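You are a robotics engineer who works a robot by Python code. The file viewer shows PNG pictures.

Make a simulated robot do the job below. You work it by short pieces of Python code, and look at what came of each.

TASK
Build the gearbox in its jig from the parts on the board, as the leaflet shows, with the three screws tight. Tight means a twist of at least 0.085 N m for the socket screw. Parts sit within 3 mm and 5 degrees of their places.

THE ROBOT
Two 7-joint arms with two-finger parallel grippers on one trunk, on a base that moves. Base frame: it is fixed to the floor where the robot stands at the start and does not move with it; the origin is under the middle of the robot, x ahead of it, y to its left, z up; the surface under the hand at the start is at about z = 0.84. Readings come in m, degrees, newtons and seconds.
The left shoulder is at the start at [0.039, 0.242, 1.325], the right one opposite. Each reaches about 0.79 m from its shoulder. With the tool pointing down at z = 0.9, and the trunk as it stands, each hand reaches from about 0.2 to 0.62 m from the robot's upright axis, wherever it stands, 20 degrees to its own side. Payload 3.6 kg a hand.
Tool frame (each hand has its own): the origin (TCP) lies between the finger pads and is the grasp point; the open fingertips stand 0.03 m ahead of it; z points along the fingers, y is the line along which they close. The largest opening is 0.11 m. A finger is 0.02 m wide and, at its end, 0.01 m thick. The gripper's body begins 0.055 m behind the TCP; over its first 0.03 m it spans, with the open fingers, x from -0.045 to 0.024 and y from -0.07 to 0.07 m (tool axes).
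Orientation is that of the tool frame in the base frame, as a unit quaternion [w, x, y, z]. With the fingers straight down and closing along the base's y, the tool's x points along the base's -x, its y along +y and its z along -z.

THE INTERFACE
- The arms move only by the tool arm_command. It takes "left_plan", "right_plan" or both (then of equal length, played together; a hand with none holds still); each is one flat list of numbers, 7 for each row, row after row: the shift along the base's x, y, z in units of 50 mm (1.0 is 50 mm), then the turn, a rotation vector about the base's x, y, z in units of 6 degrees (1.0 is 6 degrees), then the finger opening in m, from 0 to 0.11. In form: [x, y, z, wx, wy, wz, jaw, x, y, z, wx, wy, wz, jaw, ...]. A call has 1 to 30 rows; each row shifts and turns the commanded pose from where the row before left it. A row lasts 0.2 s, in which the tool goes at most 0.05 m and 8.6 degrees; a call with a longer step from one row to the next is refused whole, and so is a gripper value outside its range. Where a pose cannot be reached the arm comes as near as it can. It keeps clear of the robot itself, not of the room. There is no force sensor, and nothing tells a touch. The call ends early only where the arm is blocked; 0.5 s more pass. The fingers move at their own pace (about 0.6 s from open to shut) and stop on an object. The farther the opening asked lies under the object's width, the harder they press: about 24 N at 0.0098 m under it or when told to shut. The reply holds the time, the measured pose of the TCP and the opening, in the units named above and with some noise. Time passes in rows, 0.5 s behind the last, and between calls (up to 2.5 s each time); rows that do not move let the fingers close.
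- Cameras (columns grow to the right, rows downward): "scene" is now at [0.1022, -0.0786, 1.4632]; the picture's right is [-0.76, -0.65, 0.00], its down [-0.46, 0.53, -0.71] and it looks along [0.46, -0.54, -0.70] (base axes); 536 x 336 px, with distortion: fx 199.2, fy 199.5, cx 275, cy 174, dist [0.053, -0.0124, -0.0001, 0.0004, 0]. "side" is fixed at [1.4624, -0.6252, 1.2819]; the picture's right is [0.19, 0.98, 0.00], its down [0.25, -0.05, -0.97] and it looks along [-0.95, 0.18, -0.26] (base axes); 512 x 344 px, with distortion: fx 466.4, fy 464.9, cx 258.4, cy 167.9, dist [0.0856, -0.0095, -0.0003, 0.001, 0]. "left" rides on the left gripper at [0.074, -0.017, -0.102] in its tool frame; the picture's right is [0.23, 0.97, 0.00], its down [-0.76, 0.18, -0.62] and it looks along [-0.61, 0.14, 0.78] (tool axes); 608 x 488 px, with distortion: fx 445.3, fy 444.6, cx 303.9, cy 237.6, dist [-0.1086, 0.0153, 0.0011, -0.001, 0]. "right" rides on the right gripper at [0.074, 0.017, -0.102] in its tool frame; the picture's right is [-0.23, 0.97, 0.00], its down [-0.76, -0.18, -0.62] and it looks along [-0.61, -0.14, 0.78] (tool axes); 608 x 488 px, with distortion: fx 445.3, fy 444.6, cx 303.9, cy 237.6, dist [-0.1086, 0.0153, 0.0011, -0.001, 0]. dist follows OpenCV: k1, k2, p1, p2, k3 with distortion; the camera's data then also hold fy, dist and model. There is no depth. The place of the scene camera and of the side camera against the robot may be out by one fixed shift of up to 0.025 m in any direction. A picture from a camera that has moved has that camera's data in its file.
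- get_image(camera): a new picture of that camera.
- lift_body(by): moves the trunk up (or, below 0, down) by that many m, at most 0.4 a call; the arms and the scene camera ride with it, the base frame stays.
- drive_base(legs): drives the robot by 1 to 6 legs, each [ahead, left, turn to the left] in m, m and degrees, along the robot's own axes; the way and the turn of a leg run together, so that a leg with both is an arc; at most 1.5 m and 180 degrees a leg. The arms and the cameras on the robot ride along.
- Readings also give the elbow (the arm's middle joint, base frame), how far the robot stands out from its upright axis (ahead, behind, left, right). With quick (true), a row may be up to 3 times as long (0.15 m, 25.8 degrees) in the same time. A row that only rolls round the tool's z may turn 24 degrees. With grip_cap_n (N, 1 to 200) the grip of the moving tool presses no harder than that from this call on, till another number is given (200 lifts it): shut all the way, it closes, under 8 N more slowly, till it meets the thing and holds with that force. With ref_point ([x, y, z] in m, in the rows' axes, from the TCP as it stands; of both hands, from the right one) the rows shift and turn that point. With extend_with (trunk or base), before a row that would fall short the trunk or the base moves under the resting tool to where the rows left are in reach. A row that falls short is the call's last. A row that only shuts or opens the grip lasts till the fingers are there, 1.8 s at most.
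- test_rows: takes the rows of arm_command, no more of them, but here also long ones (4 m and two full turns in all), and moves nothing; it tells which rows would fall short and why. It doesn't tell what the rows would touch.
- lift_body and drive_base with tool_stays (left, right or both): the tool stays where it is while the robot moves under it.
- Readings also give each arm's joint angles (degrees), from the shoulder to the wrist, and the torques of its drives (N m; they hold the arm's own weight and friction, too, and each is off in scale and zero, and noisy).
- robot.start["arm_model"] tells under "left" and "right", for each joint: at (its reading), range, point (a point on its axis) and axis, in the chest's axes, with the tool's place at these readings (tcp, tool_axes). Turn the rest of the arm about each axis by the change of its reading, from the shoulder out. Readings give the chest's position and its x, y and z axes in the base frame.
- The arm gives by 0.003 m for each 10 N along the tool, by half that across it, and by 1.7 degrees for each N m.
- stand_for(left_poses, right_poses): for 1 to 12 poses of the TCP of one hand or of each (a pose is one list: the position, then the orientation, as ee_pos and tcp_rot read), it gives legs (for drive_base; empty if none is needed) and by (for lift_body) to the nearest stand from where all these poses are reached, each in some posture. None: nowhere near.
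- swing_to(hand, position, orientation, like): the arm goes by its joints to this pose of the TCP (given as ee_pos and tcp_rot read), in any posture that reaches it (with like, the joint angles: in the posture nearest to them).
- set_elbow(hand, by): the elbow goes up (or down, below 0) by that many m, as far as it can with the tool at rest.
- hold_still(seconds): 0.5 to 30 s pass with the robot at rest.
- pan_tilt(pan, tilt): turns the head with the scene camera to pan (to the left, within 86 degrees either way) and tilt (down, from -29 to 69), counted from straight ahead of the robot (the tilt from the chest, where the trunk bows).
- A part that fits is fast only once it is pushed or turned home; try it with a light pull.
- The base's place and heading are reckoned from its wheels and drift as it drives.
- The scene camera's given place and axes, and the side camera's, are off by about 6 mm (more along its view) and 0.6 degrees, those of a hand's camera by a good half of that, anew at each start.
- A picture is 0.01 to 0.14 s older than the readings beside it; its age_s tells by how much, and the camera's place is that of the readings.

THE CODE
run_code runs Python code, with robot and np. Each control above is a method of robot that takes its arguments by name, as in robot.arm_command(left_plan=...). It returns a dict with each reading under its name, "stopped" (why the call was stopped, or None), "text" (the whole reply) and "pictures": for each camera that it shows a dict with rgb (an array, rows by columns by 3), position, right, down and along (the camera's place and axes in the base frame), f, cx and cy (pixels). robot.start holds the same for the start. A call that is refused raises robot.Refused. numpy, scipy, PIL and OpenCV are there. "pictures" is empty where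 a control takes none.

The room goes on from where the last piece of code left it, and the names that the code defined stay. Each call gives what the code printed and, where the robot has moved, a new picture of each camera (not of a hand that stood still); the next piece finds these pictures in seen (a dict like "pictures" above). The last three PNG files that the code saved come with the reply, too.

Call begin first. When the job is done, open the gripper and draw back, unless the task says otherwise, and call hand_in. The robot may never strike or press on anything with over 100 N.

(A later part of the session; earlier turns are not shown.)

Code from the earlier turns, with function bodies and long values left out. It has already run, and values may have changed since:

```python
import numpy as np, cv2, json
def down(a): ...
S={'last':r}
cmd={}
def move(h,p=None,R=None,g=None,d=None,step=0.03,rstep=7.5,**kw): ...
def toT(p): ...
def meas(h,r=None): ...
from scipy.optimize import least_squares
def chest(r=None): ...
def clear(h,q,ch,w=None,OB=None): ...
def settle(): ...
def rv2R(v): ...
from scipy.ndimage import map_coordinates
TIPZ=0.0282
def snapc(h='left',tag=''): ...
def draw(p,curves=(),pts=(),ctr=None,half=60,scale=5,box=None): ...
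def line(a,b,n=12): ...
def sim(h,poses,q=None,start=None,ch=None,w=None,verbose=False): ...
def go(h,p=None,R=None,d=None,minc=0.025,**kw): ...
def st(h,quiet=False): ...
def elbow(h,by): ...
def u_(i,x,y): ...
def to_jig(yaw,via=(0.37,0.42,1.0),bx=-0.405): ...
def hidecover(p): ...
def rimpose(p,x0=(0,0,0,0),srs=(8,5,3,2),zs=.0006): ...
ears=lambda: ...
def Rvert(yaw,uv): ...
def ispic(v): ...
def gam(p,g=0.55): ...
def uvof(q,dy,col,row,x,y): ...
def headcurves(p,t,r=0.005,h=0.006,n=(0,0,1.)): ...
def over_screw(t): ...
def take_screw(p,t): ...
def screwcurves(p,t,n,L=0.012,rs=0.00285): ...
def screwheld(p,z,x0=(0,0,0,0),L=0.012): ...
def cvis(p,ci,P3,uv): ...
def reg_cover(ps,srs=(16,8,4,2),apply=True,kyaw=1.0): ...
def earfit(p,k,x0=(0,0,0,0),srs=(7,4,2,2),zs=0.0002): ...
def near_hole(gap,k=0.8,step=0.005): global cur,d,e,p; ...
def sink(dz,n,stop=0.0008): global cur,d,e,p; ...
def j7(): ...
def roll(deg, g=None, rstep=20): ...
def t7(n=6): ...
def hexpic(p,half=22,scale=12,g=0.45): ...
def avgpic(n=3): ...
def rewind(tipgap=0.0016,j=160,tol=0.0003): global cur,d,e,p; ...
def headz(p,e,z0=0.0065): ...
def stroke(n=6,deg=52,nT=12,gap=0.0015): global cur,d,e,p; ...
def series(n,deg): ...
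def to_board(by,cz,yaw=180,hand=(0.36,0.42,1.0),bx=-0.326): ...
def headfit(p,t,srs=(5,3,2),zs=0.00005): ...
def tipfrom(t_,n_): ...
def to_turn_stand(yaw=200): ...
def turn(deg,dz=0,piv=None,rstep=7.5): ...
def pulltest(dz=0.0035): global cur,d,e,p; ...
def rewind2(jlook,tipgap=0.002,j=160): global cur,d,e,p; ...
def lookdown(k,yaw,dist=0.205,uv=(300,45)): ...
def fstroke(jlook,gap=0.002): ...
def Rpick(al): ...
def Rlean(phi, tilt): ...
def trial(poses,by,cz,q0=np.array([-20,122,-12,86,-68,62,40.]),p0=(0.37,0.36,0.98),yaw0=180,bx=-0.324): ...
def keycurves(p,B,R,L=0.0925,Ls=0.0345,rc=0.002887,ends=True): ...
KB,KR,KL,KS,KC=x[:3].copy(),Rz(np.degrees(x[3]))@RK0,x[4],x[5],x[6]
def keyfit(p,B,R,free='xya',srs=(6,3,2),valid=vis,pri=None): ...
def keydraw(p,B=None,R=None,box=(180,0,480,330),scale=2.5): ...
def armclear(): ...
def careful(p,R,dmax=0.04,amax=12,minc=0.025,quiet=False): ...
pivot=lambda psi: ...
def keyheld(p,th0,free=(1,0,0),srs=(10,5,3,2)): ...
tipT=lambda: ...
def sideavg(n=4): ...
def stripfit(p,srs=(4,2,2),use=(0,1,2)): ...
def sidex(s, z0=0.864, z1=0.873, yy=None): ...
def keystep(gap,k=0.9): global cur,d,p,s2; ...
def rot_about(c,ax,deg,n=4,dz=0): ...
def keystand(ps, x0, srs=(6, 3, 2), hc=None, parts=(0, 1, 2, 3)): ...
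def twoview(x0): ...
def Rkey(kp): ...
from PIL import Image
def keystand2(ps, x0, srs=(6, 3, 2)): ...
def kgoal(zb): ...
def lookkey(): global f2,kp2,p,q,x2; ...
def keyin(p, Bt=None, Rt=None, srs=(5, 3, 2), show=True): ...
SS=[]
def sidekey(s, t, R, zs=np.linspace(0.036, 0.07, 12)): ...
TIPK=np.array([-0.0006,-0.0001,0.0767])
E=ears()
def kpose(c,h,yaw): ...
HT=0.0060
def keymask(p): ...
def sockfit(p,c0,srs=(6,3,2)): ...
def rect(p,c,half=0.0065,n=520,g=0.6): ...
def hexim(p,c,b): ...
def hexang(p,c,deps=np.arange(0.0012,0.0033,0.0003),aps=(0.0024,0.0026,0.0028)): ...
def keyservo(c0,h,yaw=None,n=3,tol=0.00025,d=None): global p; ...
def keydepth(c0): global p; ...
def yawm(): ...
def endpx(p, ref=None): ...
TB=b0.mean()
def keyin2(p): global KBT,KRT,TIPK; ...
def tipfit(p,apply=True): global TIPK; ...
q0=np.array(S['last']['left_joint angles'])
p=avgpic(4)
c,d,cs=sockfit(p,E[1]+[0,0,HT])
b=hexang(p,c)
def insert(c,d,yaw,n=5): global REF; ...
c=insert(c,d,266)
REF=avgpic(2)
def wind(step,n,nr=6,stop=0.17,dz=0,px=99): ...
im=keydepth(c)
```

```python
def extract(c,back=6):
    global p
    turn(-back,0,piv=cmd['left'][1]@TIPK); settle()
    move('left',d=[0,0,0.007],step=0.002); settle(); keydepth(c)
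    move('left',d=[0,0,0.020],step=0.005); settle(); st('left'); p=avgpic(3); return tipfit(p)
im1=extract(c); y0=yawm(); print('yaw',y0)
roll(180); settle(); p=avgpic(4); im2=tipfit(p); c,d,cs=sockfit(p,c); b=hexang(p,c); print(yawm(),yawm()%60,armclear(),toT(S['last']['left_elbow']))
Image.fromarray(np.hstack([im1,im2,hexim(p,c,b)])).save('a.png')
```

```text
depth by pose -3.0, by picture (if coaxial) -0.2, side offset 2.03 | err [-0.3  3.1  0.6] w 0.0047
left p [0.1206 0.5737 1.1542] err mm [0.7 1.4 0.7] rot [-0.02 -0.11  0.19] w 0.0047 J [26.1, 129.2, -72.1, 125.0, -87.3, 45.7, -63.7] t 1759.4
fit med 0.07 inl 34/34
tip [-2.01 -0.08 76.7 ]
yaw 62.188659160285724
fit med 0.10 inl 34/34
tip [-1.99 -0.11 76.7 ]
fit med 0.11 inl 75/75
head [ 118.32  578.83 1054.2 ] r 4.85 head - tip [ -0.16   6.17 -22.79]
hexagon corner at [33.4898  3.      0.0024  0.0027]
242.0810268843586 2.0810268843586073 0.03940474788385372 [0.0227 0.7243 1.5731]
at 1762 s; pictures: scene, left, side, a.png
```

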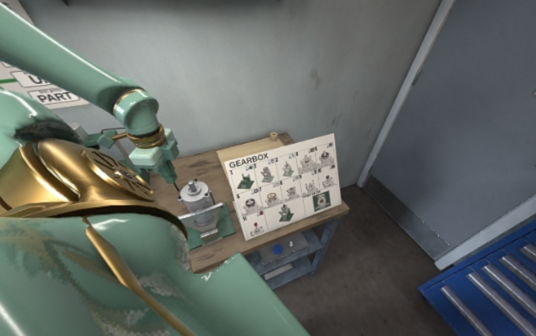

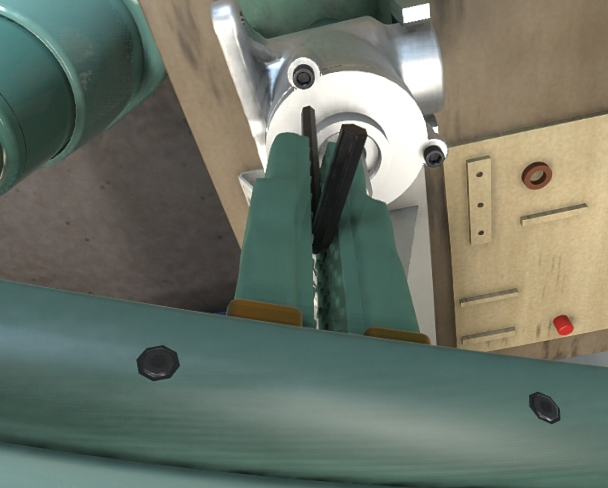

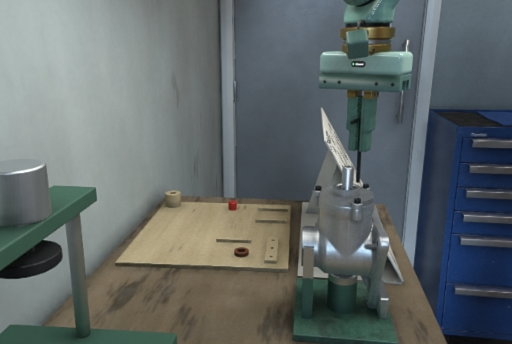

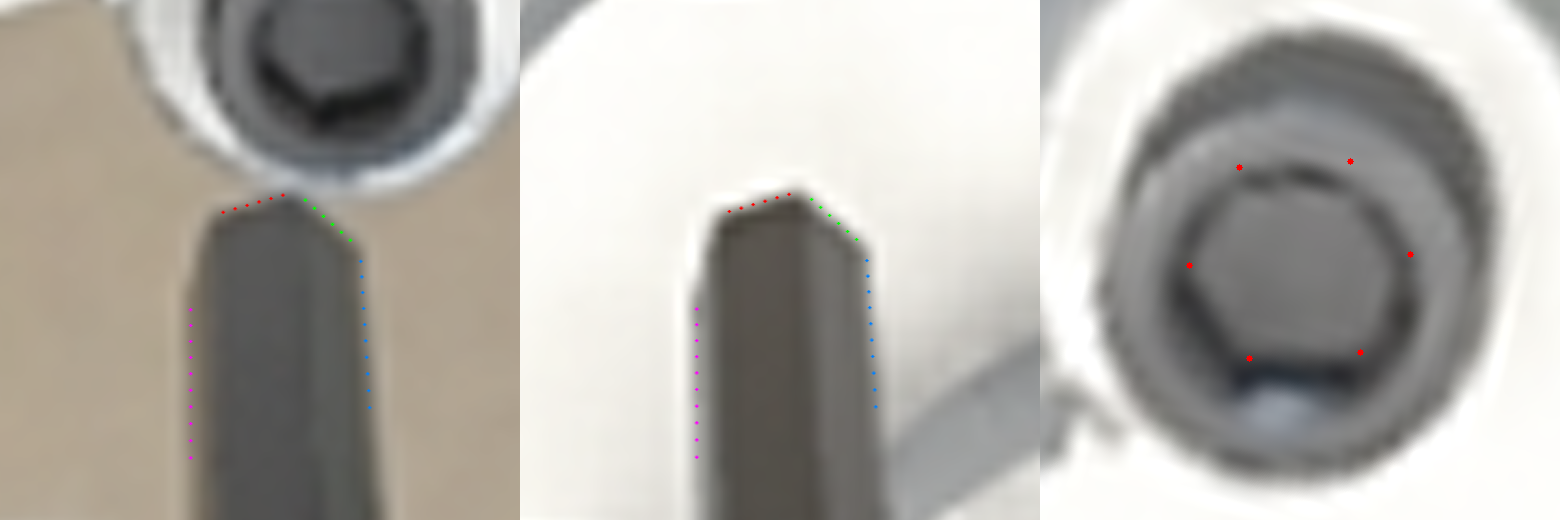

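```python
c=insert(c,d,243.5)
def errs(n):
    T=[];Es=[]
    for i in range(n): settle(); T.append(S['last']['left_joint torques'][6]); Es.append(meas('left')[0]-cmd['left'][0])
    return np.array(T),np.mean(Es,0)
def wind(step,n,nr=6,stop=0.17,dz=0,px=99):
    global E0
    for i in range(n):
        if j7()-step<-166: print('end of joint 7'); return False
        turn(step,dz,piv=cmd['left'][1]@TIPK); pq=snapc(); T,er=errs(nr); pp=snapc(); tq=TB-T.mean(); e=endpx(pp,REF); e1=endpx(pq,REF)
        print('j7 %.1f twist %.3f w %.4f end %.1f -> %.1f'%(j7(),tq,S['last']['left_grip_width'],e1[0],e[0]),'err',np.round((er-E0)*1000,1),'clear %.3f'%armclear())
        if tq>stop or S['last']['left_grip_width']>0.0052 or -e[0]>px: return True
        l=(er-E0)*[1,1,0]
        if np.linalg.norm(l)>0.0012: move('left',d=l*0.5)
    return False
E0=errs(4)[1]; print(E0)
```

```text
fit med 0.11 inl 61/61
head [ 119.6   578.37 1054.2 ] r 4.84 head - tip [ 0.66  0.27 -4.46]
fit med 0.07 inl 61/61
head [ 119.69  577.81 1054.2 ] r 4.83 head - tip [ 0.02 -0.42 -3.93]
fit med 0.05 inl 60/60
head [ 119.59  577.95 1054.2 ] r 4.82 head - tip [-0.12 -0.23 -4.65]
fit med 0.06 inl 61/61
head [ 118.48  578.8  1054.2 ] r 4.81 head - tip [-0.27  0.2  -3.84]
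fit med 0.04 inl 60/60
head [ 118.55  578.65 1054.2 ] r 4.80 head - tip [-0.31  0.17 -3.93]
   depth by pose -2.6, by picture (if coaxial) -2.5, side offset 0.14 | err [1.  1.9 0.6] w 0.0047
   depth by pose 0.3, by picture (if coaxial) -1.6, side offset 0.57 | err [-0.7  0.9 -0.4] w 0.0047
   depth by pose 1.8, by picture (if coaxial) 0.9, side offset -0.25 | err [ 1.2  1.7 -0.6] w 0.0047
   depth by pose 2.1, by picture (if coaxial) 2.1, side offset -0.13 | err [0.9 1.6 0.6] w 0.0047
   depth by pose 3.3, by picture (if coaxial) 3.3, side offset -0.01 | err [1.  0.  1.3] w 0.0047
[-0.05  0.35  0.94]
[ 0.0009 -0.      0.0013]
at 1775 s; pictures: scene, left, side, a.png
```

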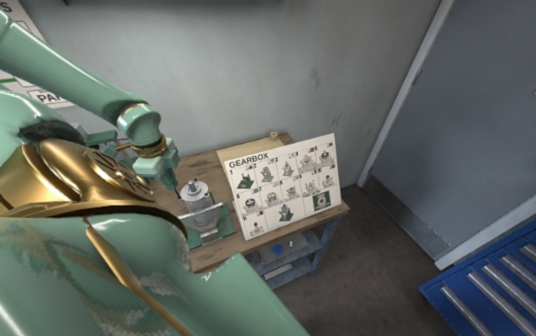

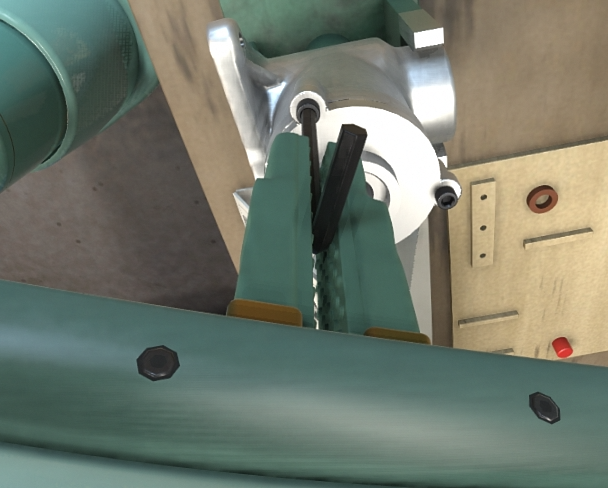

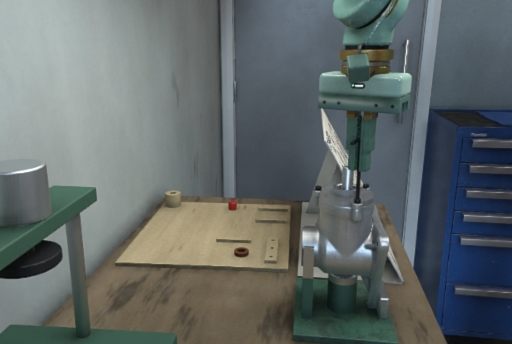

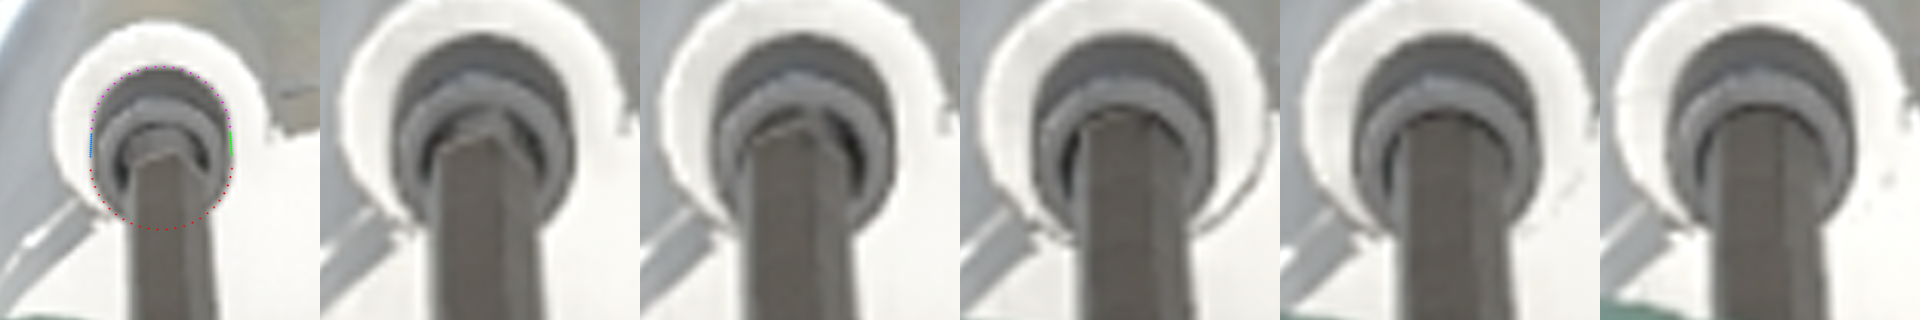

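```python
E0=np.array([0.0007,0.0008,0.0003]); REF=avgpic(2)
print(wind(15,14,nr=4,stop=0.085,dz=0.00003,px=2.5)); im=keydepth(c); Image.fromarray(im).save('a.png')
```

```text
j7 107.2 twist -0.005 w 0.0047 end -0.1 -> -0.1 err [ 0.1 -0.5  1. ] clear 0.030
j7 91.8 twist 0.030 w 0.0047 end 0.0 -> 0.1 err [ 0.2  1.  -0.4] clear 0.028
j7 77.2 twist -0.050 w 0.0047 end 0.1 -> 0.1 err [0.1 0.6 0.8] clear 0.026
j7 62.3 twist -0.005 w 0.0047 end -0.1 -> -0.1 err [0.  1.1 0.8] clear 0.026
j7 48.0 twist -0.017 w 0.0047 end -0.1 -> -0.2 err [-0.5  1.8  1.3] clear 0.026
j7 33.0 twist 0.013 w 0.0047 end -0.1 -> -0.1 err [-0.3  1.1  1.3] clear 0.026
j7 18.1 twist 0.008 w 0.0047 end 0.2 -> 0.2 err [-0.4  0.1  0. ] clear 0.028
j7 3.7 twist -0.005 w 0.0047 end 0.1 -> 0.1 err [-0.7  0.2  0.1] clear 0.030
j7 -11.6 twist 0.020 w 0.0047 end -0.1 -> -0.1 err [-0.4 -0.1 -0.1] clear 0.032
j7 -26.6 twist -0.002 w 0.0047 end -0.3 -> -0.3 err [-0.6  0.9 -0.3] clear 0.031
j7 -41.8 twist 0.015 w 0.0047 end -0.3 -> -0.3 err [-1.9  1.1  1.3] clear 0.029
j7 -55.7 twist 0.043 w 0.0047 end -0.9 -> -0.9 err [-1.5  1.2  0.6] clear 0.027
j7 -70.7 twist 0.055 w 0.0047 end -2.7 -> -2.7 err [-2.   0.1  1.2] clear 0.025
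True
   depth by pose 3.6, by picture (if coaxial) 4.1, side offset -0.15 | err [-1.1  1.   1.5] w 0.0047
at 1813 s; pictures: scene, left, side, a.png
```

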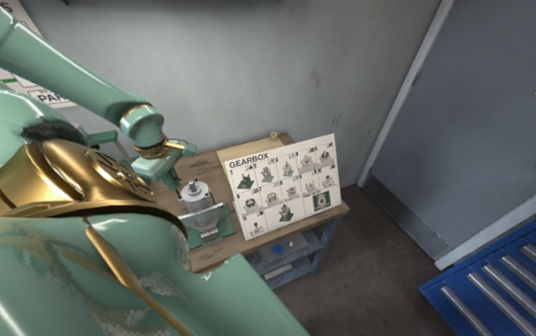

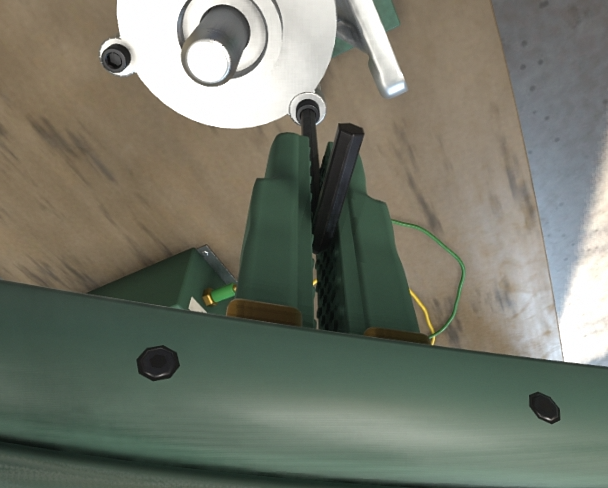

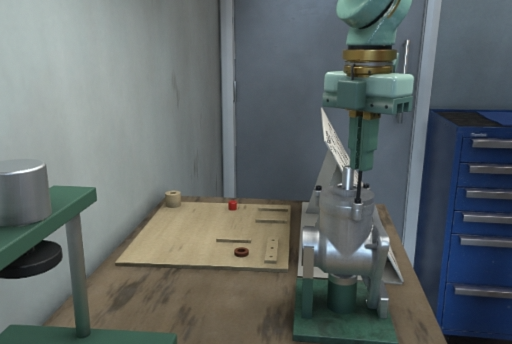

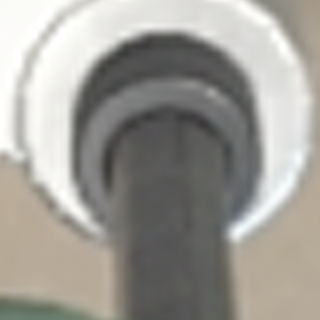

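```python
print(wind(7.5,10,nr=14,stop=0.15,px=11)); im=keydepth(c); Image.fromarray(im).save('a.png')
```

```text
j7 -78.0 twist 0.035 w 0.0047 end -3.7 -> -3.0 err [-2.1  0.3  1.1] clear 0.025
j7 -86.3 twist 0.044 w 0.0047 end -4.2 -> -3.0 err [-1.4  0.4  1.4] clear 0.025
j7 -93.1 twist 0.081 w 0.0047 end -5.4 -> -4.3 err [-0.5  1.7  0.3] clear 0.025
j7 -100.3 twist 0.079 w 0.0047 end -6.9 -> -5.5 err [-1.4  1.2  1.1] clear 0.024
j7 -107.5 twist 0.095 w 0.0045 end -10.1 -> -6.3 err [-3.1  0.6  0.7] clear 0.024
j7 -115.0 twist 0.122 w 0.0046 end -13.1 -> -8.3 err [-0.9  0.9  1.2] clear 0.025
j7 -122.4 twist 0.149 w 0.0048 end -13.2 -> -8.6 err [-0.9  0.7  1.1] clear 0.026
j7 -129.7 twist 0.149 w 0.0047 end -15.4 -> -10.8 err [-2.3  1.1  1. ] clear 0.026
j7 -137.3 twist 0.182 w 0.0051 end -23.6 -> -13.7 err [-0.   2.6  1.9] clear 0.028
True
   depth by pose 3.0, by picture (if coaxial) 10.3, side offset -0.03 | err [0.7 3.3 2.3] w 0.0051
at 1887 s; pictures: scene, left, side, a.png
```

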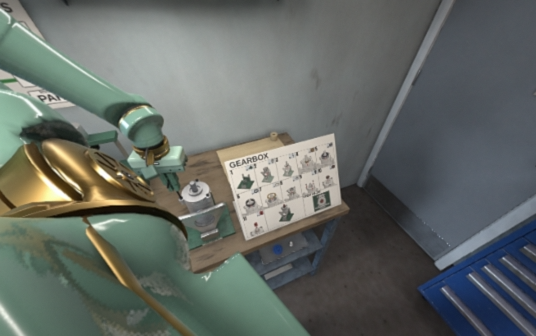

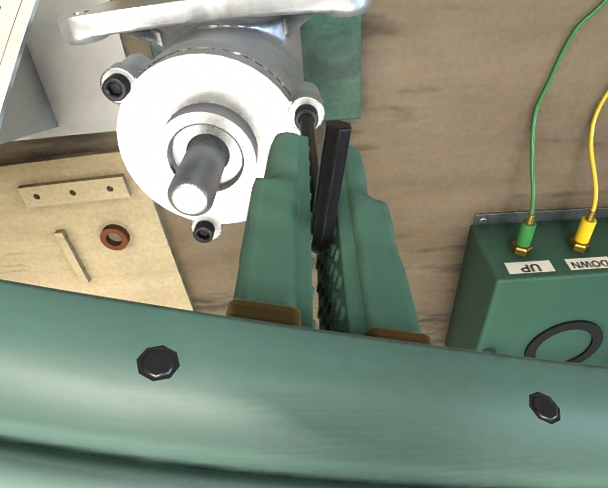

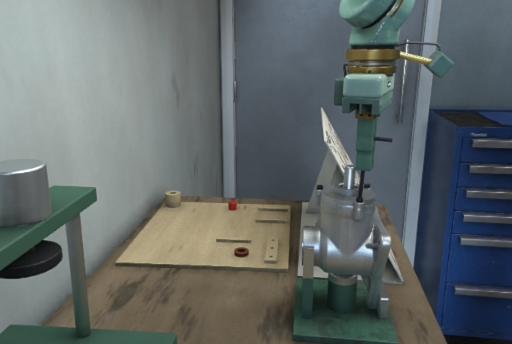

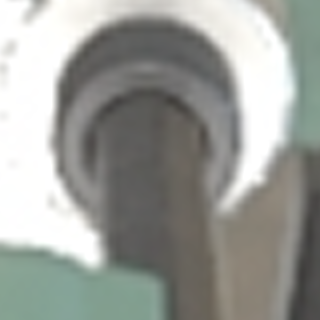

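```python
turn(-10,0,piv=cmd['left'][1]@(TIPK+[-0.0025,0,0])); T,er=errs(10); print('twist after easing %.3f'%(TB-T.mean()),'err',np.round((er-E0)*1000,1),endpx(snapc(),REF))
def tipx(c0):
    # where the socket (and so the key's tip) lies in the tool's frame
    global p
    import io,contextlib
    p=avgpic(2)
    with contextlib.redirect_stdout(io.StringIO()): c,d,cs=sockfit(p,c0,srs=(6,3,2))
    t,R=p['tool']; h=R.T@(c-t); print('  socket in tool',np.round(h*1000,2),'err',np.round((meas('left')[0]-cmd['left'][0]-E0)*1000,1),'w',S['last']['left_grip_width']); return h,draw(gam(p,0.6),cs,box=(285,90,385,170),scale=3.8)
ims=[]
for i in range(5):
    h,im=tipx(c); ims.append(im)
    if h[0]>-0.0008: break
    move('left',d=cmd['left'][1]@[-0.0015,0,0],step=0.001); settle()
Image.fromarray(np.hstack(ims)).save('a.png')
```

```text
twist after easing -0.003 err [0.5 0.8 0.7] [-1.56 -2.69  0.88]
  socket in tool [-4.62 -0.14 72.84] err [0.5 0.8 0.7] w 0.0049
  socket in tool [-4.63  0.05 72.96] err [-1.   1.   0.7] w 0.0049
  socket in tool [-4.6   0.14 73.02] err [-2.3  1.5  1.4] w 0.0049
  socket in tool [-4.39  0.22 72.71] err [-1.2  2.6  0. ] w 0.0049
  socket in tool [-4.17  0.15 72.19] err [-2.8  1.   0.3] w 0.0049
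at 1899 s; pictures: scene, left, side, a.png
```

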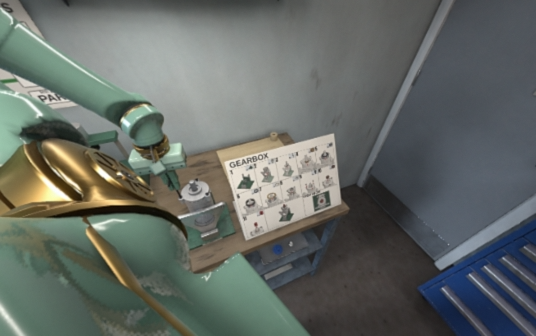

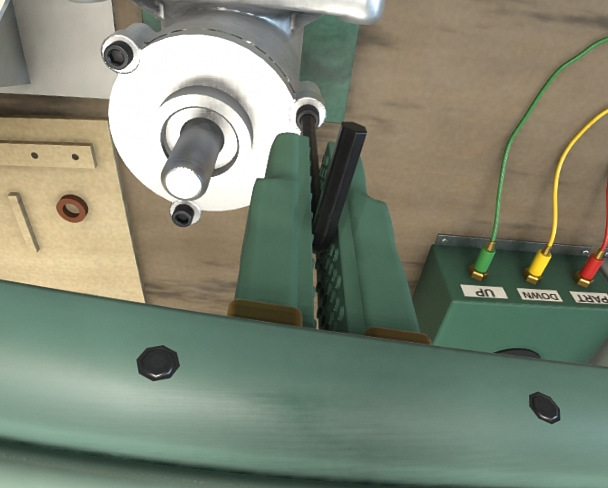

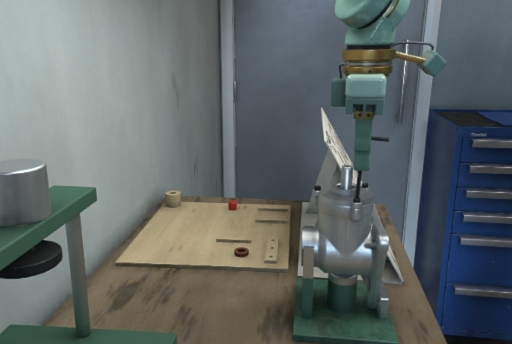

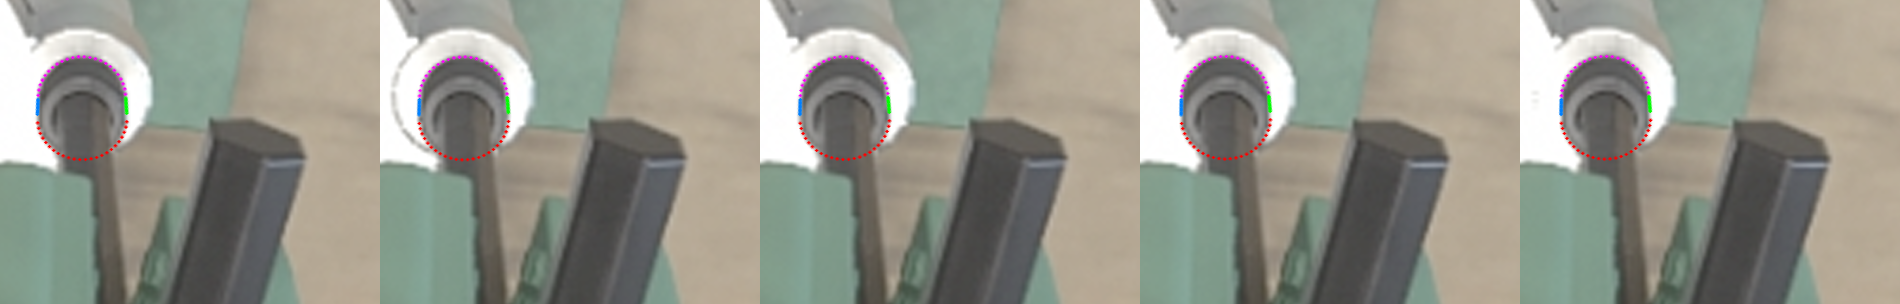

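```python
T,er=errs(4); print('err',np.round((er-E0)*1000,1)); st('left'); h,_=tipx(c); im0=reg_cover([p],apply=False,srs=(6,3,2))
for i in range(5):
    move('left',d=cmd['left'][1]@[0.0015,0,0],step=0.001); T,er=errs(4); ex=cmd['left'][1].T@(er-E0); print('err in tool',np.round(ex*1000,1))
    if ex[0]<0.0002: break
h,im=tipx(c); st('left'); im1=reg_cover([p],apply=False,srs=(6,3,2))
Image.fromarray(np.hstack([im0,im1])).save('a.png')
```

```text
err [-3.1  0.9  1.9]
left p [0.1167 0.5757 1.128 ] err mm [-2.3  1.7  2.2] rot [0.39 0.58 0.13] w 0.0049 J [20.4, 125.6, -72.3, 123.9, -88.6, 39.6, -130.1] t 1900.8
  socket in tool [-4.46  0.37 73.48] err [-3.   0.9  1.9] w 0.0049
fit med 0.27 inl 114/128
cover shift [ 1.3  -2.08 -0.09] yaw 0.86
err in tool [ 2.2  0.1 -2. ]
err in tool [ 3.   0.3 -0.6]
err in tool [ 1.6  1.  -1. ]
err in tool [ 0.2  0.2 -1. ]
err in tool [-0.3 -0.8 -1. ]
  socket in tool [-6.67  2.56 72.91] err [ 0.2 -0.8  1. ] w 0.0049
left p [0.1125 0.5752 1.1271] err mm [ 0.9 -0.   1.3] rot [-0.16 -0.    0.13] w 0.0049 J [20.2, 126.4, -72.7, 125.6, -90.4, 37.9, -127.3] t 1914.3
fit med 0.31 inl 114/134
cover shift [-2.37 -3.05 -0.09] yaw 1.06
at 1914 s; pictures: scene, left, side, a.png
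```

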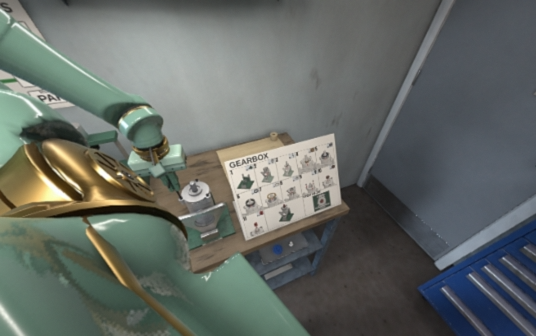

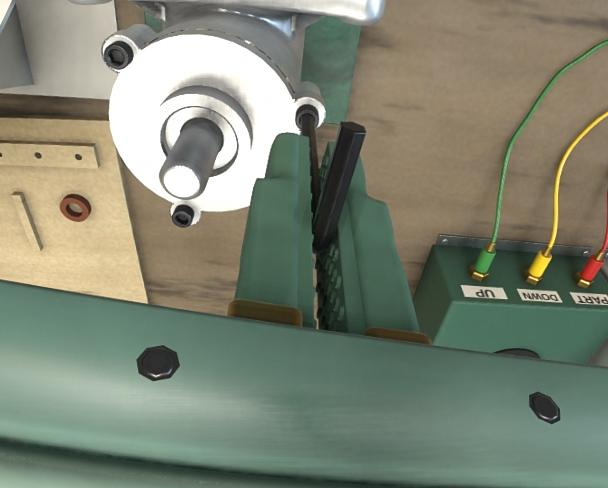

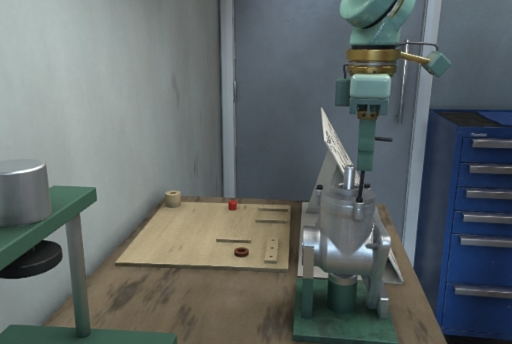

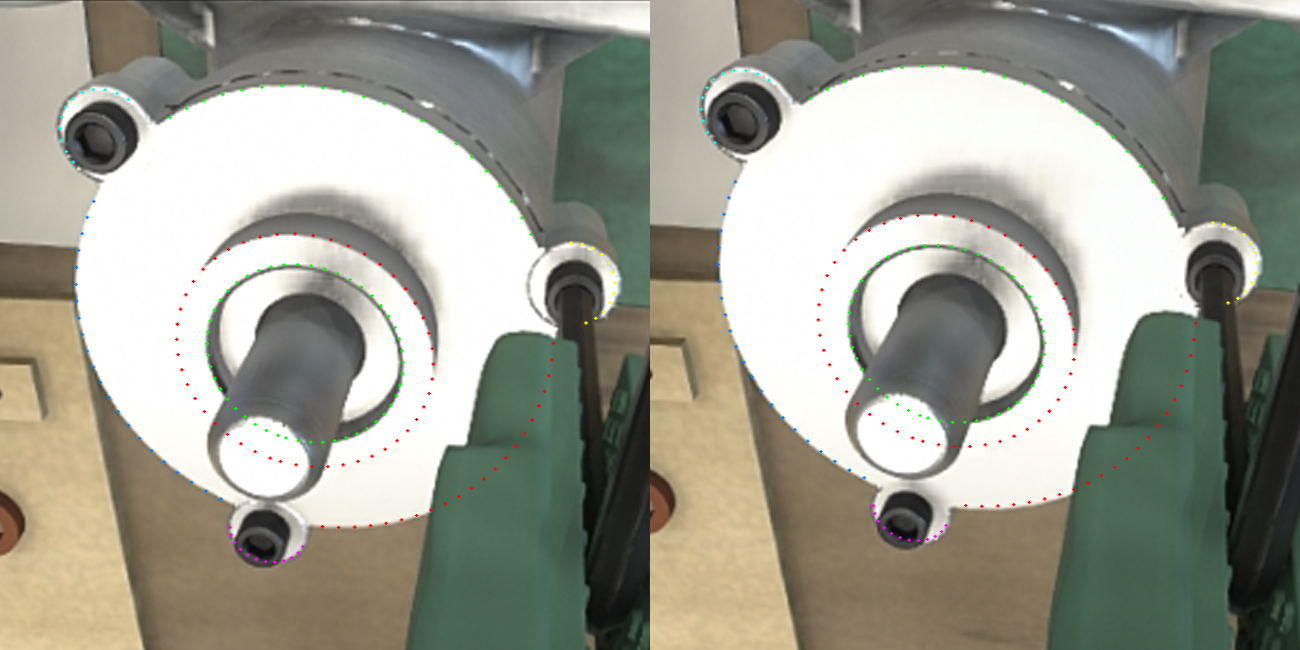

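```python
SREF=SS[0][0]
def sidecmp(s,boxes={'shaft top':(340,165,358,184),'cover':(322,188,372,206),'body':(318,215,376,250),'trunnion L':(298,224,322,254),'jig':(293,280,398,340)}):
    g=lambda p:cv2.GaussianBlur(p['rgb'].astype(np.float32).mean(2),(0,0),0.7); a=g(SREF); b=g(s); out={}
    for k,(u0,v0,u1,v1) in boxes.items():
        Y,X=np.mgrid[v0:v1,u0:u1].astype(float); A=a[v0:v1,u0:u1]
        f=lambda y:(map_coordinates(b,[Y+y[1],X+y[0]],order=3,mode='nearest')*y[2]+y[3]-A).ravel()
        out[k]=np.round(least_squares(f,[0.01,0.01,1,0],loss='soft_l1',f_scale=2,diff_step=None).x[:2],2).tolist()
    print('px shift',out)
sidecmp(sideavg(3))
move('left',d=[0.002,0.002,0],step=0.001); settle(); sidecmp(sideavg(3))
move('left',d=[0,0,0.007],step=0.0015); settle(); sidecmp(sideavg(3))
move('left',d=[0,0,0.04],step=0.006); settle(); st('left'); s=sideavg(4); sidecmp(s)
p=avgpic(3); im1=reg_cover([p],apply=False,srs=(8,4,2))
Image.fromarray(np.hstack([draw(SREF,[],box=(285,150,405,344),scale=5),draw(s,[],box=(285,150,405,344),scale=5)])).save('a.png')
```

```text
px shift {'shaft top': [1.24, 0.49], 'cover': [1.26, -0.19], 'body': [0.72, -0.49], 'trunnion L': [0.2, -0.43], 'jig': [-0.0, 0.18]}
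px shift {'shaft top': [0.17, 0.16], 'cover': [0.73, -0.42], 'body': [0.22, -0.22], 'trunnion L': [0.05, -0.02], 'jig': [-0.0, 0.25]}
px shift {'shaft top': [0.0, -0.01], 'cover': [-0.08, -0.0], 'body': [0.26, 0.06], 'trunnion L': [0.03, -0.01], 'jig': [0.0, 0.32]}
left p [0.1129 0.5778 1.1733] err mm [-0.8  0.6  0.5] rot [-0.33  0.15  0.04] w 0.0049 J [24.1, 133.6, -70.8, 127.2, -82.0, 44.2, -137.9] t 1919.8
px shift {'shaft top': [-0.07, 0.09], 'cover': [0.09, 0.29], 'body': [0.07, -0.04], 'trunnion L': [0.04, -0.06], 'jig': [0.0, 0.14]}
fit med 0.17 inl 127/142
cover shift [-0.58 -0.61  0.35] yaw 1.01
at 1920 s; pictures: scene, left, side, a.png
```

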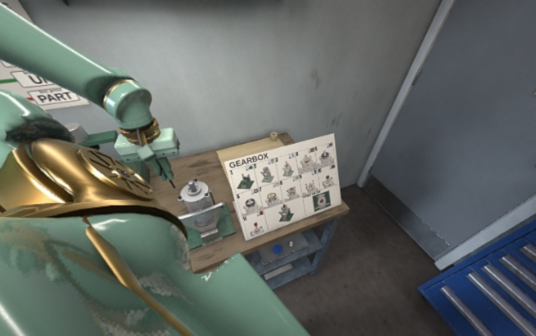

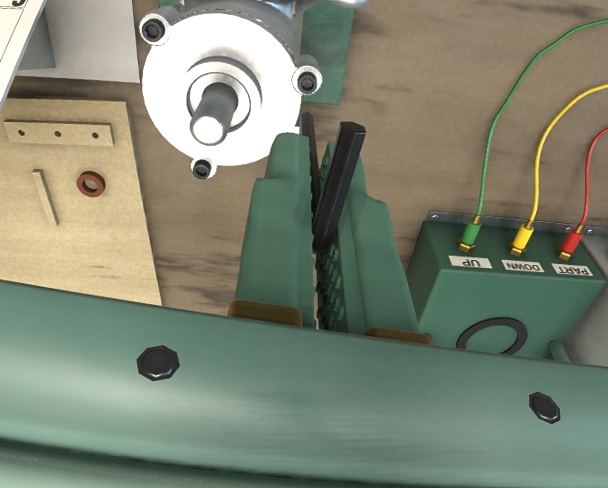

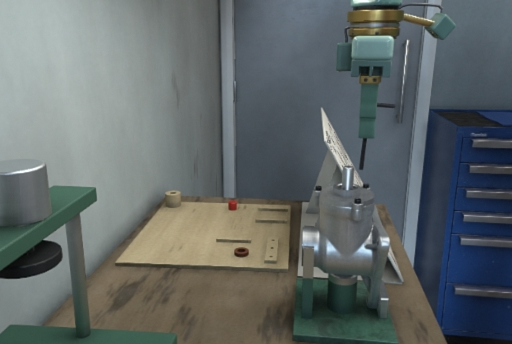

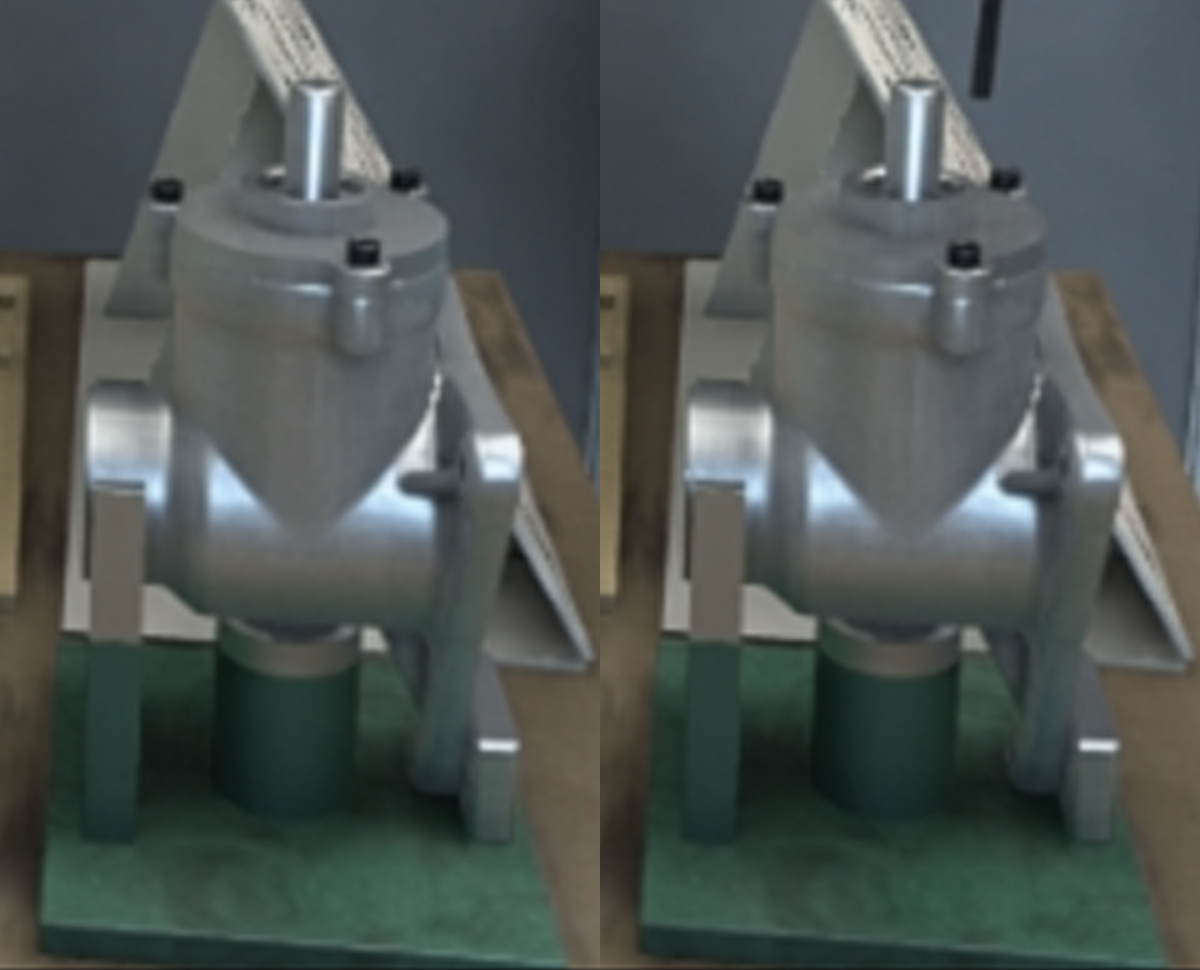

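```python
go('left',d=[0,0,0.012]); roll(120); roll(120); settle(); st('left')
KBT=np.array([0.002,-0.0002,-0.016]); KRT=rv2R([0,np.radians(-4),0])@np.array([[0,1,0],[0,0,1],[1,0,0.]])
p=avgpic(3); b_,r_,A=keyin2(p); KBT,KRT=b_,r_; b_,r_,A=keyin2(p); TIPK=np.array([-0.0048,0,0.0765]); im=tipfit(p)
Image.fromarray(np.hstack([A,im])).save('a.png')
print(E[2],sim('left',[kpose(E[2]+[0,0,HT],0.055,240),kpose(E[2]+[0,0,HT],0.0,240),kpose(E[2]+[0,0,HT],0.0,120),kpose(E[2]+[0,0,HT],0.0,0)],verbose=True))
```

```text
left p [0.1129 0.5781 1.1842] err mm [-0.7  0.9 -0.6] rot [-0.    0.   -0.01] w 0.0049 J [-8.0, 146.1, -64.8, 127.6, -21.2, 21.3, 61.8] t 1924.7
fit med 0.09 inl 56/65
bend [  2.42  -0.21 -16.87] tip [-4.16 -0.28 75.52] rot [ 0.07 -4.07 -0.63]
fit med 0.09 inl 56/65
bend [  2.49  -0.22 -17.02] tip [-4.09 -0.3  75.37] rot [ 0.08 -4.07 -0.7 ]
fit med 0.12 inl 34/34
tip [-4.49 -0.07 76.5 ]
   [-15. 145. -50. 128. -25.  21.  88.] [0.01 0.57 1.63] False 0.059
   [-25. 142. -46. 126. -27.  11.  95.] [0.03 0.54 1.6 ] True 0.028
   [ -7. 129. -46. 126. -82.  30.  14.] [0.05 0.63 1.58] True 0.028
   [   1.  125.  -50.  128.  -91.   37. -103.] [0.06 0.66 1.56] True 0.032
[0.0977 0.5041 1.0482] (False, 0.026, array([   1.,  125.,  -50.,  128.,  -91.,   37., -103.]), 2)
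at 1925 s; pictures: scene, left, side, a.png
```

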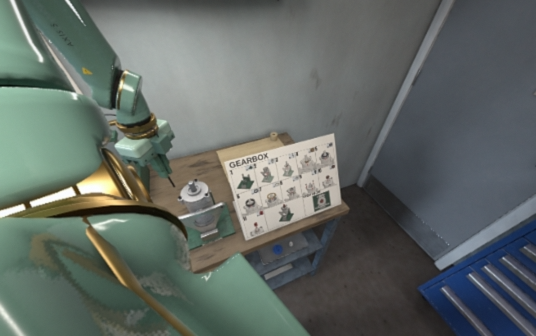

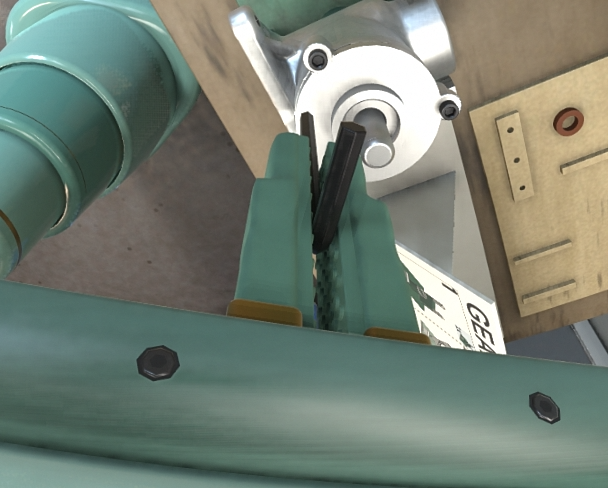

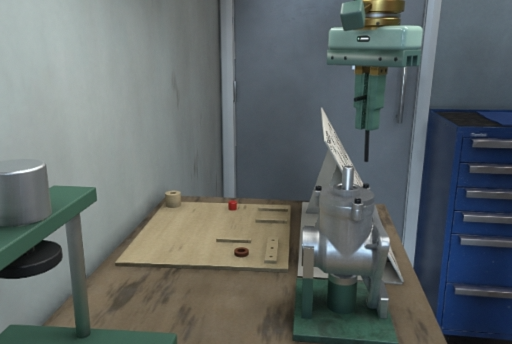

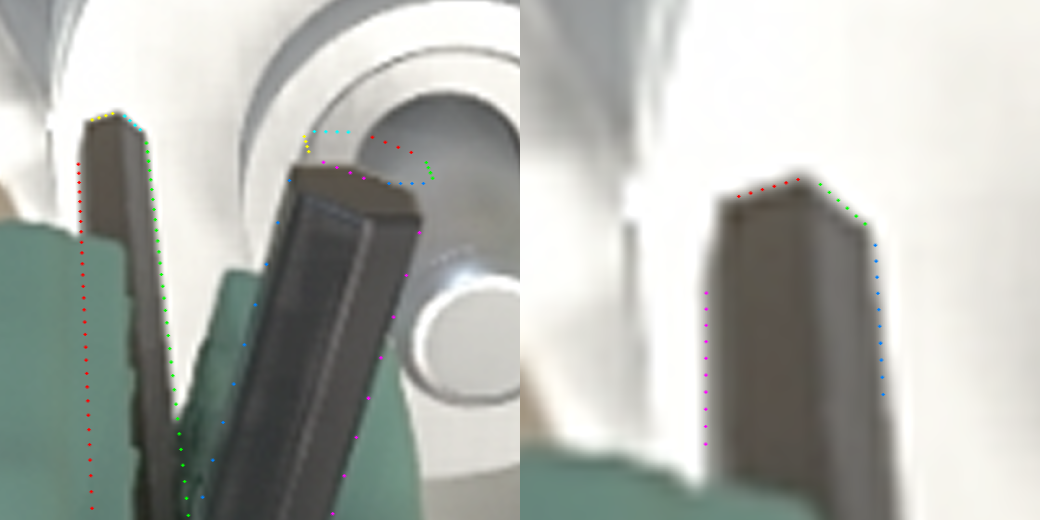

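```python
elbow('left',1.56-toT(S['last']['left_elbow'])[2]); print(armclear())
s=sideavg(5); t0=np.mean([(settle(),meas('left')[0])[1] for _ in range(3)],0); R00=cmd['left'][1]
print(yawm())
KBT=np.array([0.0008,-0.0002,-0.0175]); KRT=rv2R([0,np.radians(-3),0])@np.array([[0,1,0],[0,0,1],[1,0,0.]])
p=avgpic(3); b_,r_,A=keyin2(p)
t,R=meas('left'); cs=[a for a,_ in keycurves(s,t0+R00@b_,R00@r_,KL,KS,KC)]
fing=[line(t0+R00@[x_,y_,TIPZ],t0+R00@[x_,y_*5,TIPZ],5) for x_ in(-.01,.01) for y_ in(-.0024,.0024)]
Image.fromarray(np.hstack([A,draw(s,cs+fing,ctr=t0+R00[:,2]*0.03,half=40,scale=6.5)])).save('a.png')
```

```text
None [-0.0032  0.7665  1.563 ] []
left p [0.113  0.5779 1.184 ] err mm [-0.7  0.8 -0.8] rot [-0.    0.   -0.01] w 0.0049 J [35.4, 132.5, -73.1, 127.5, -90.0, 55.5, 101.7] t 1926.5
0.06702752245250339
230.98557112318895
fit med 0.11 inl 60/71
bend [  1.26  -0.22 -17.53] tip [-4.05 -0.29 74.94] rot [ 0.08 -3.29 -1.09]
at 1928 s; pictures: scene, side, a.png
```

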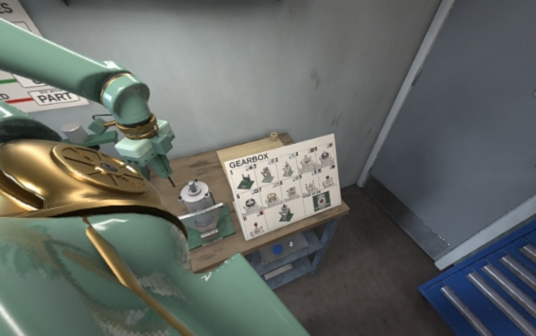

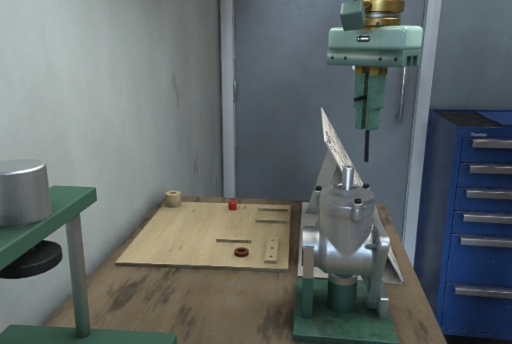

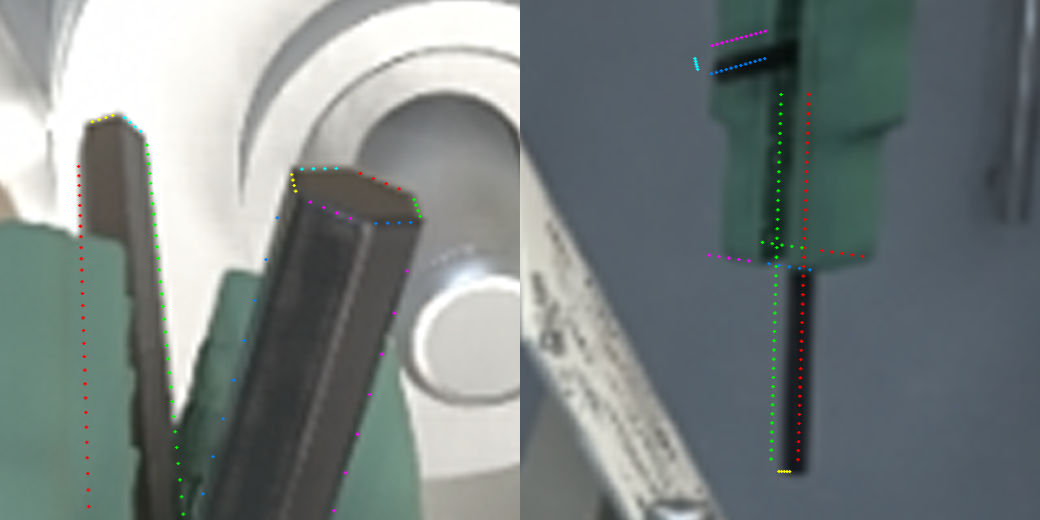

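```python
KBT,KRT=b_,r_; TIPK=np.array([-0.0041,-0.0002,0.0753]); KTILT=3.3
_down=down
def kdown(yaw): return _down(yaw)@rv2R([0,np.radians(KTILT),0])
print(kdown(0)@KRT[:,0])
def kpose(c,h,yaw): R=kdown(yaw); return np.array(c)+[0,0,h]-R@TIPK,R
def keyservo(c0,h,yaw=None,n=3,tol=0.00025,d=None):
    global p
    for i in range(n+1):
        if d is not None:
            R1=cmd['left'][1] if yaw is None else kdown(yaw)
            move('left',d=d+[0,0,h]+(cmd['left'][1]-R1)@TIPK,R=R1,step=0.006); settle()
        p=avgpic(2); c,d,cs=sockfit(p,c0,srs=(5,3,2)); c0=c
        if np.linalg.norm(d[:2])<tol and abs(d[2]+h)<0.001: break
    return c,d,draw(gam(p,0.6),cs,ctr=c,half=26,scale=10)
careful(*kpose(E[2]+[0,0,HT],0.05,225),dmax=0.03,amax=30)
careful(*kpose(E[2]+[0,0,HT],0.026,225),dmax=0.03,amax=30); settle(); st('left')
q0=np.array(S['last']['left_joint angles']); print([round(float(clear('left',np.r_[q0[:6],a],chest())),3) for a in range(170,-171,-34)])
p=avgpic(4); c,d,cs=sockfit(p,E[2]+[0,0,HT]); b=hexang(p,c)
Image.fromarray(np.hstack([draw(gam(p,0.6),cs,ctr=c,half=20,scale=13),hexim(p,c,b),rect(p,c)])).save('a.png')
```

```text
[-0.0002 -0.0008 -1.    ]
   [ 33 129 -68 128 -94  58 106] elbow [0.01 0.76 1.56] clear 0.058
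   [ 30 126 -62 129 -97  61 110] elbow [0.02 0.74 1.55] clear 0.057
   [  27  122  -56  130 -101   64  114] elbow [0.04 0.73 1.54] clear 0.063
   [  25  119  -58  129 -105   62  117] elbow [0.05 0.72 1.53] clear 0.044
left p [0.0977 0.5038 1.1541] err mm [ 0.1 -0.1 -1.5] rot [ 0.06  0.32 -0.06] w 0.0049 J [25.2, 119.2, -57.6, 128.8, -104.9, 61.9, 117.3] t 1931.4
[0.041, 0.043, 0.044, 0.042, 0.04, 0.04, 0.043, 0.045, 0.042, 0.04, 0.04]
fit med 0.05 inl 74/74
head [  97.65  503.82 1054.2 ] r 4.75 head - tip [  0.62  -0.95 -24.9 ]
hexagon corner at [27.6033 12.      0.0024  0.0027]
at 1931 s; pictures: scene, left, side, a.png
```

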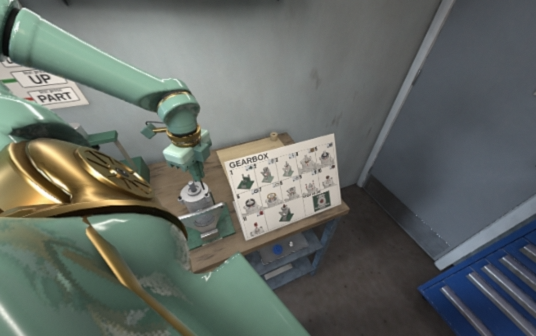

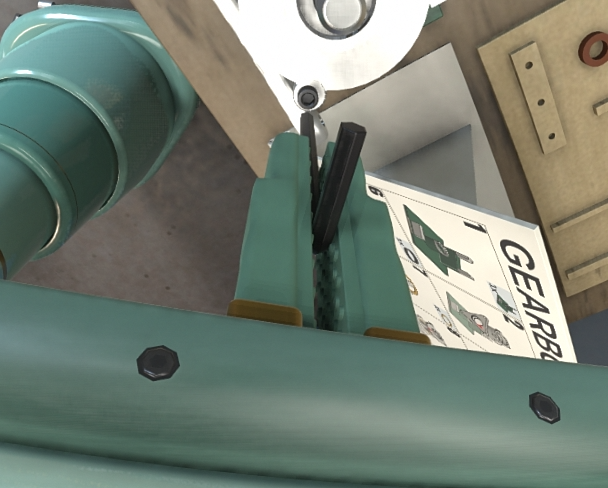

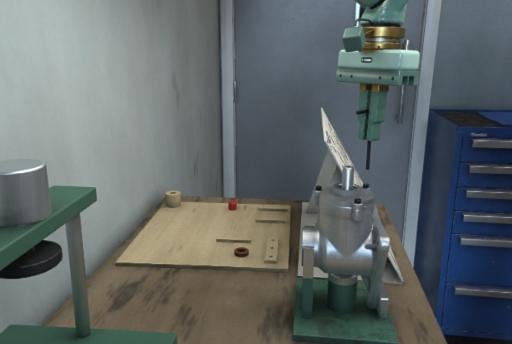

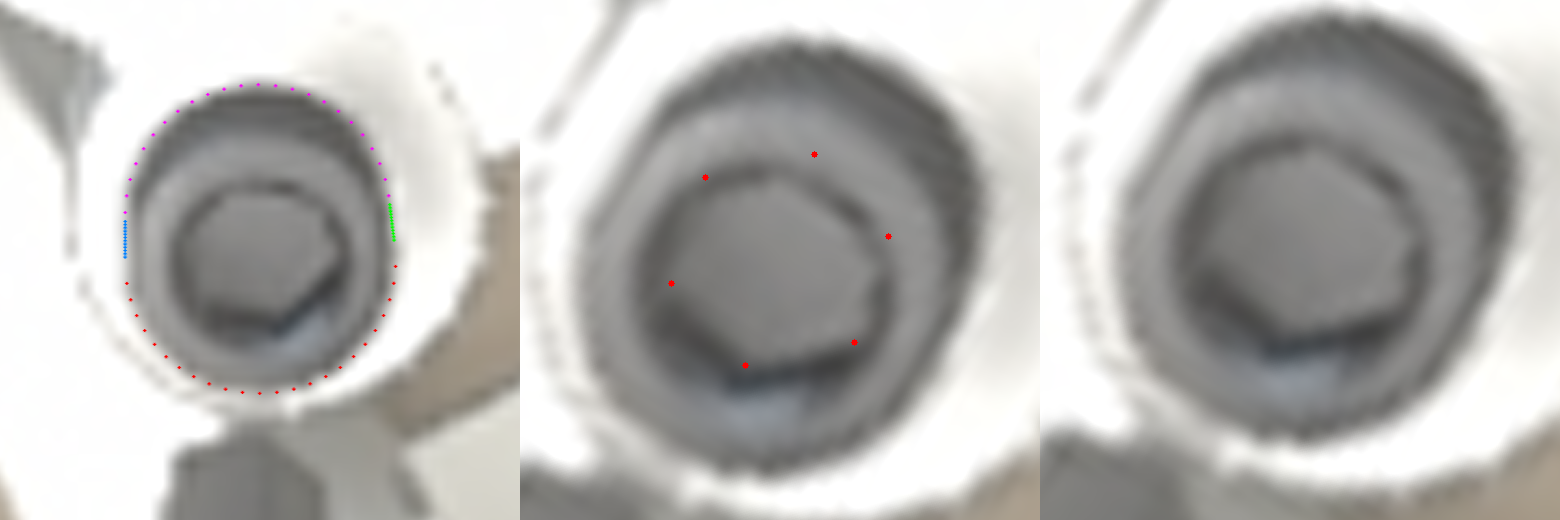

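```python
c=insert(c,d,253); E0=errs(4)[1]; print(E0); st('left'); sidecmp(sideavg(3))
```

```text
fit med 0.12 inl 60/60
head [  96.91  504.71 1054.2 ] r 4.85 head - tip [-0.61  0.47 -5.25]
fit med 0.03 inl 61/61
head [  96.81  504.72 1054.2 ] r 4.78 head - tip [ 0.34  0.53 -3.17]
fit med 0.08 inl 59/59
head [  96.69  504.51 1054.2 ] r 4.82 head - tip [-0.42 -0.18 -4.78]
fit med 0.07 inl 59/59
head [  97.05  504.15 1054.2 ] r 4.80 head - tip [ 0.41 -0.29 -3.05]
fit med 0.08 inl 60/60
head [  97.72  504.88 1054.2 ] r 4.81 head - tip [-0.39 -0.6  -4.32]
   depth by pose -3.4, by picture (if coaxial) -1.4, side offset -0.55 | err [ 0.5  0.3 -1. ] w 0.0049
   depth by pose -2.7, by picture (if coaxial) -0.3, side offset 0.25 | err [-1.1  0.3  0.6] w 0.0049
   depth by pose -0.2, by picture (if coaxial) 0.6, side offset 0.12 | err [-1.1  0.4  0.5] w 0.0049
   depth by pose 1.5, by picture (if coaxial) 1.5, side offset -0.06 | err [-0.5  0.8 -0.3] w 0.0049
   depth by pose 3.8, by picture (if coaxial) 3.0, side offset -0.08 | err [-1.   0.5 -0.6] w 0.0049
[0.08 0.14 0.99]
[-0.001   0.0004 -0.0006]
left p [0.0971 0.5038 1.1258] err mm [-1.   0.4 -0.6] rot [-0.1   0.04 -0.  ] w 0.0049 J [25.7, 114.1, -60.7, 126.3, -108.6, 62.2, 146.6] t 1944.7
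px shift {'shaft top': [-0.02, 0.07], 'cover': [0.1, 0.35], 'body': [0.07, -0.01], 'trunnion L': [0.04, -0.01], 'jig': [0.01, 0.2]}
at 1945 s; pictures: scene, left, side, a.png
```

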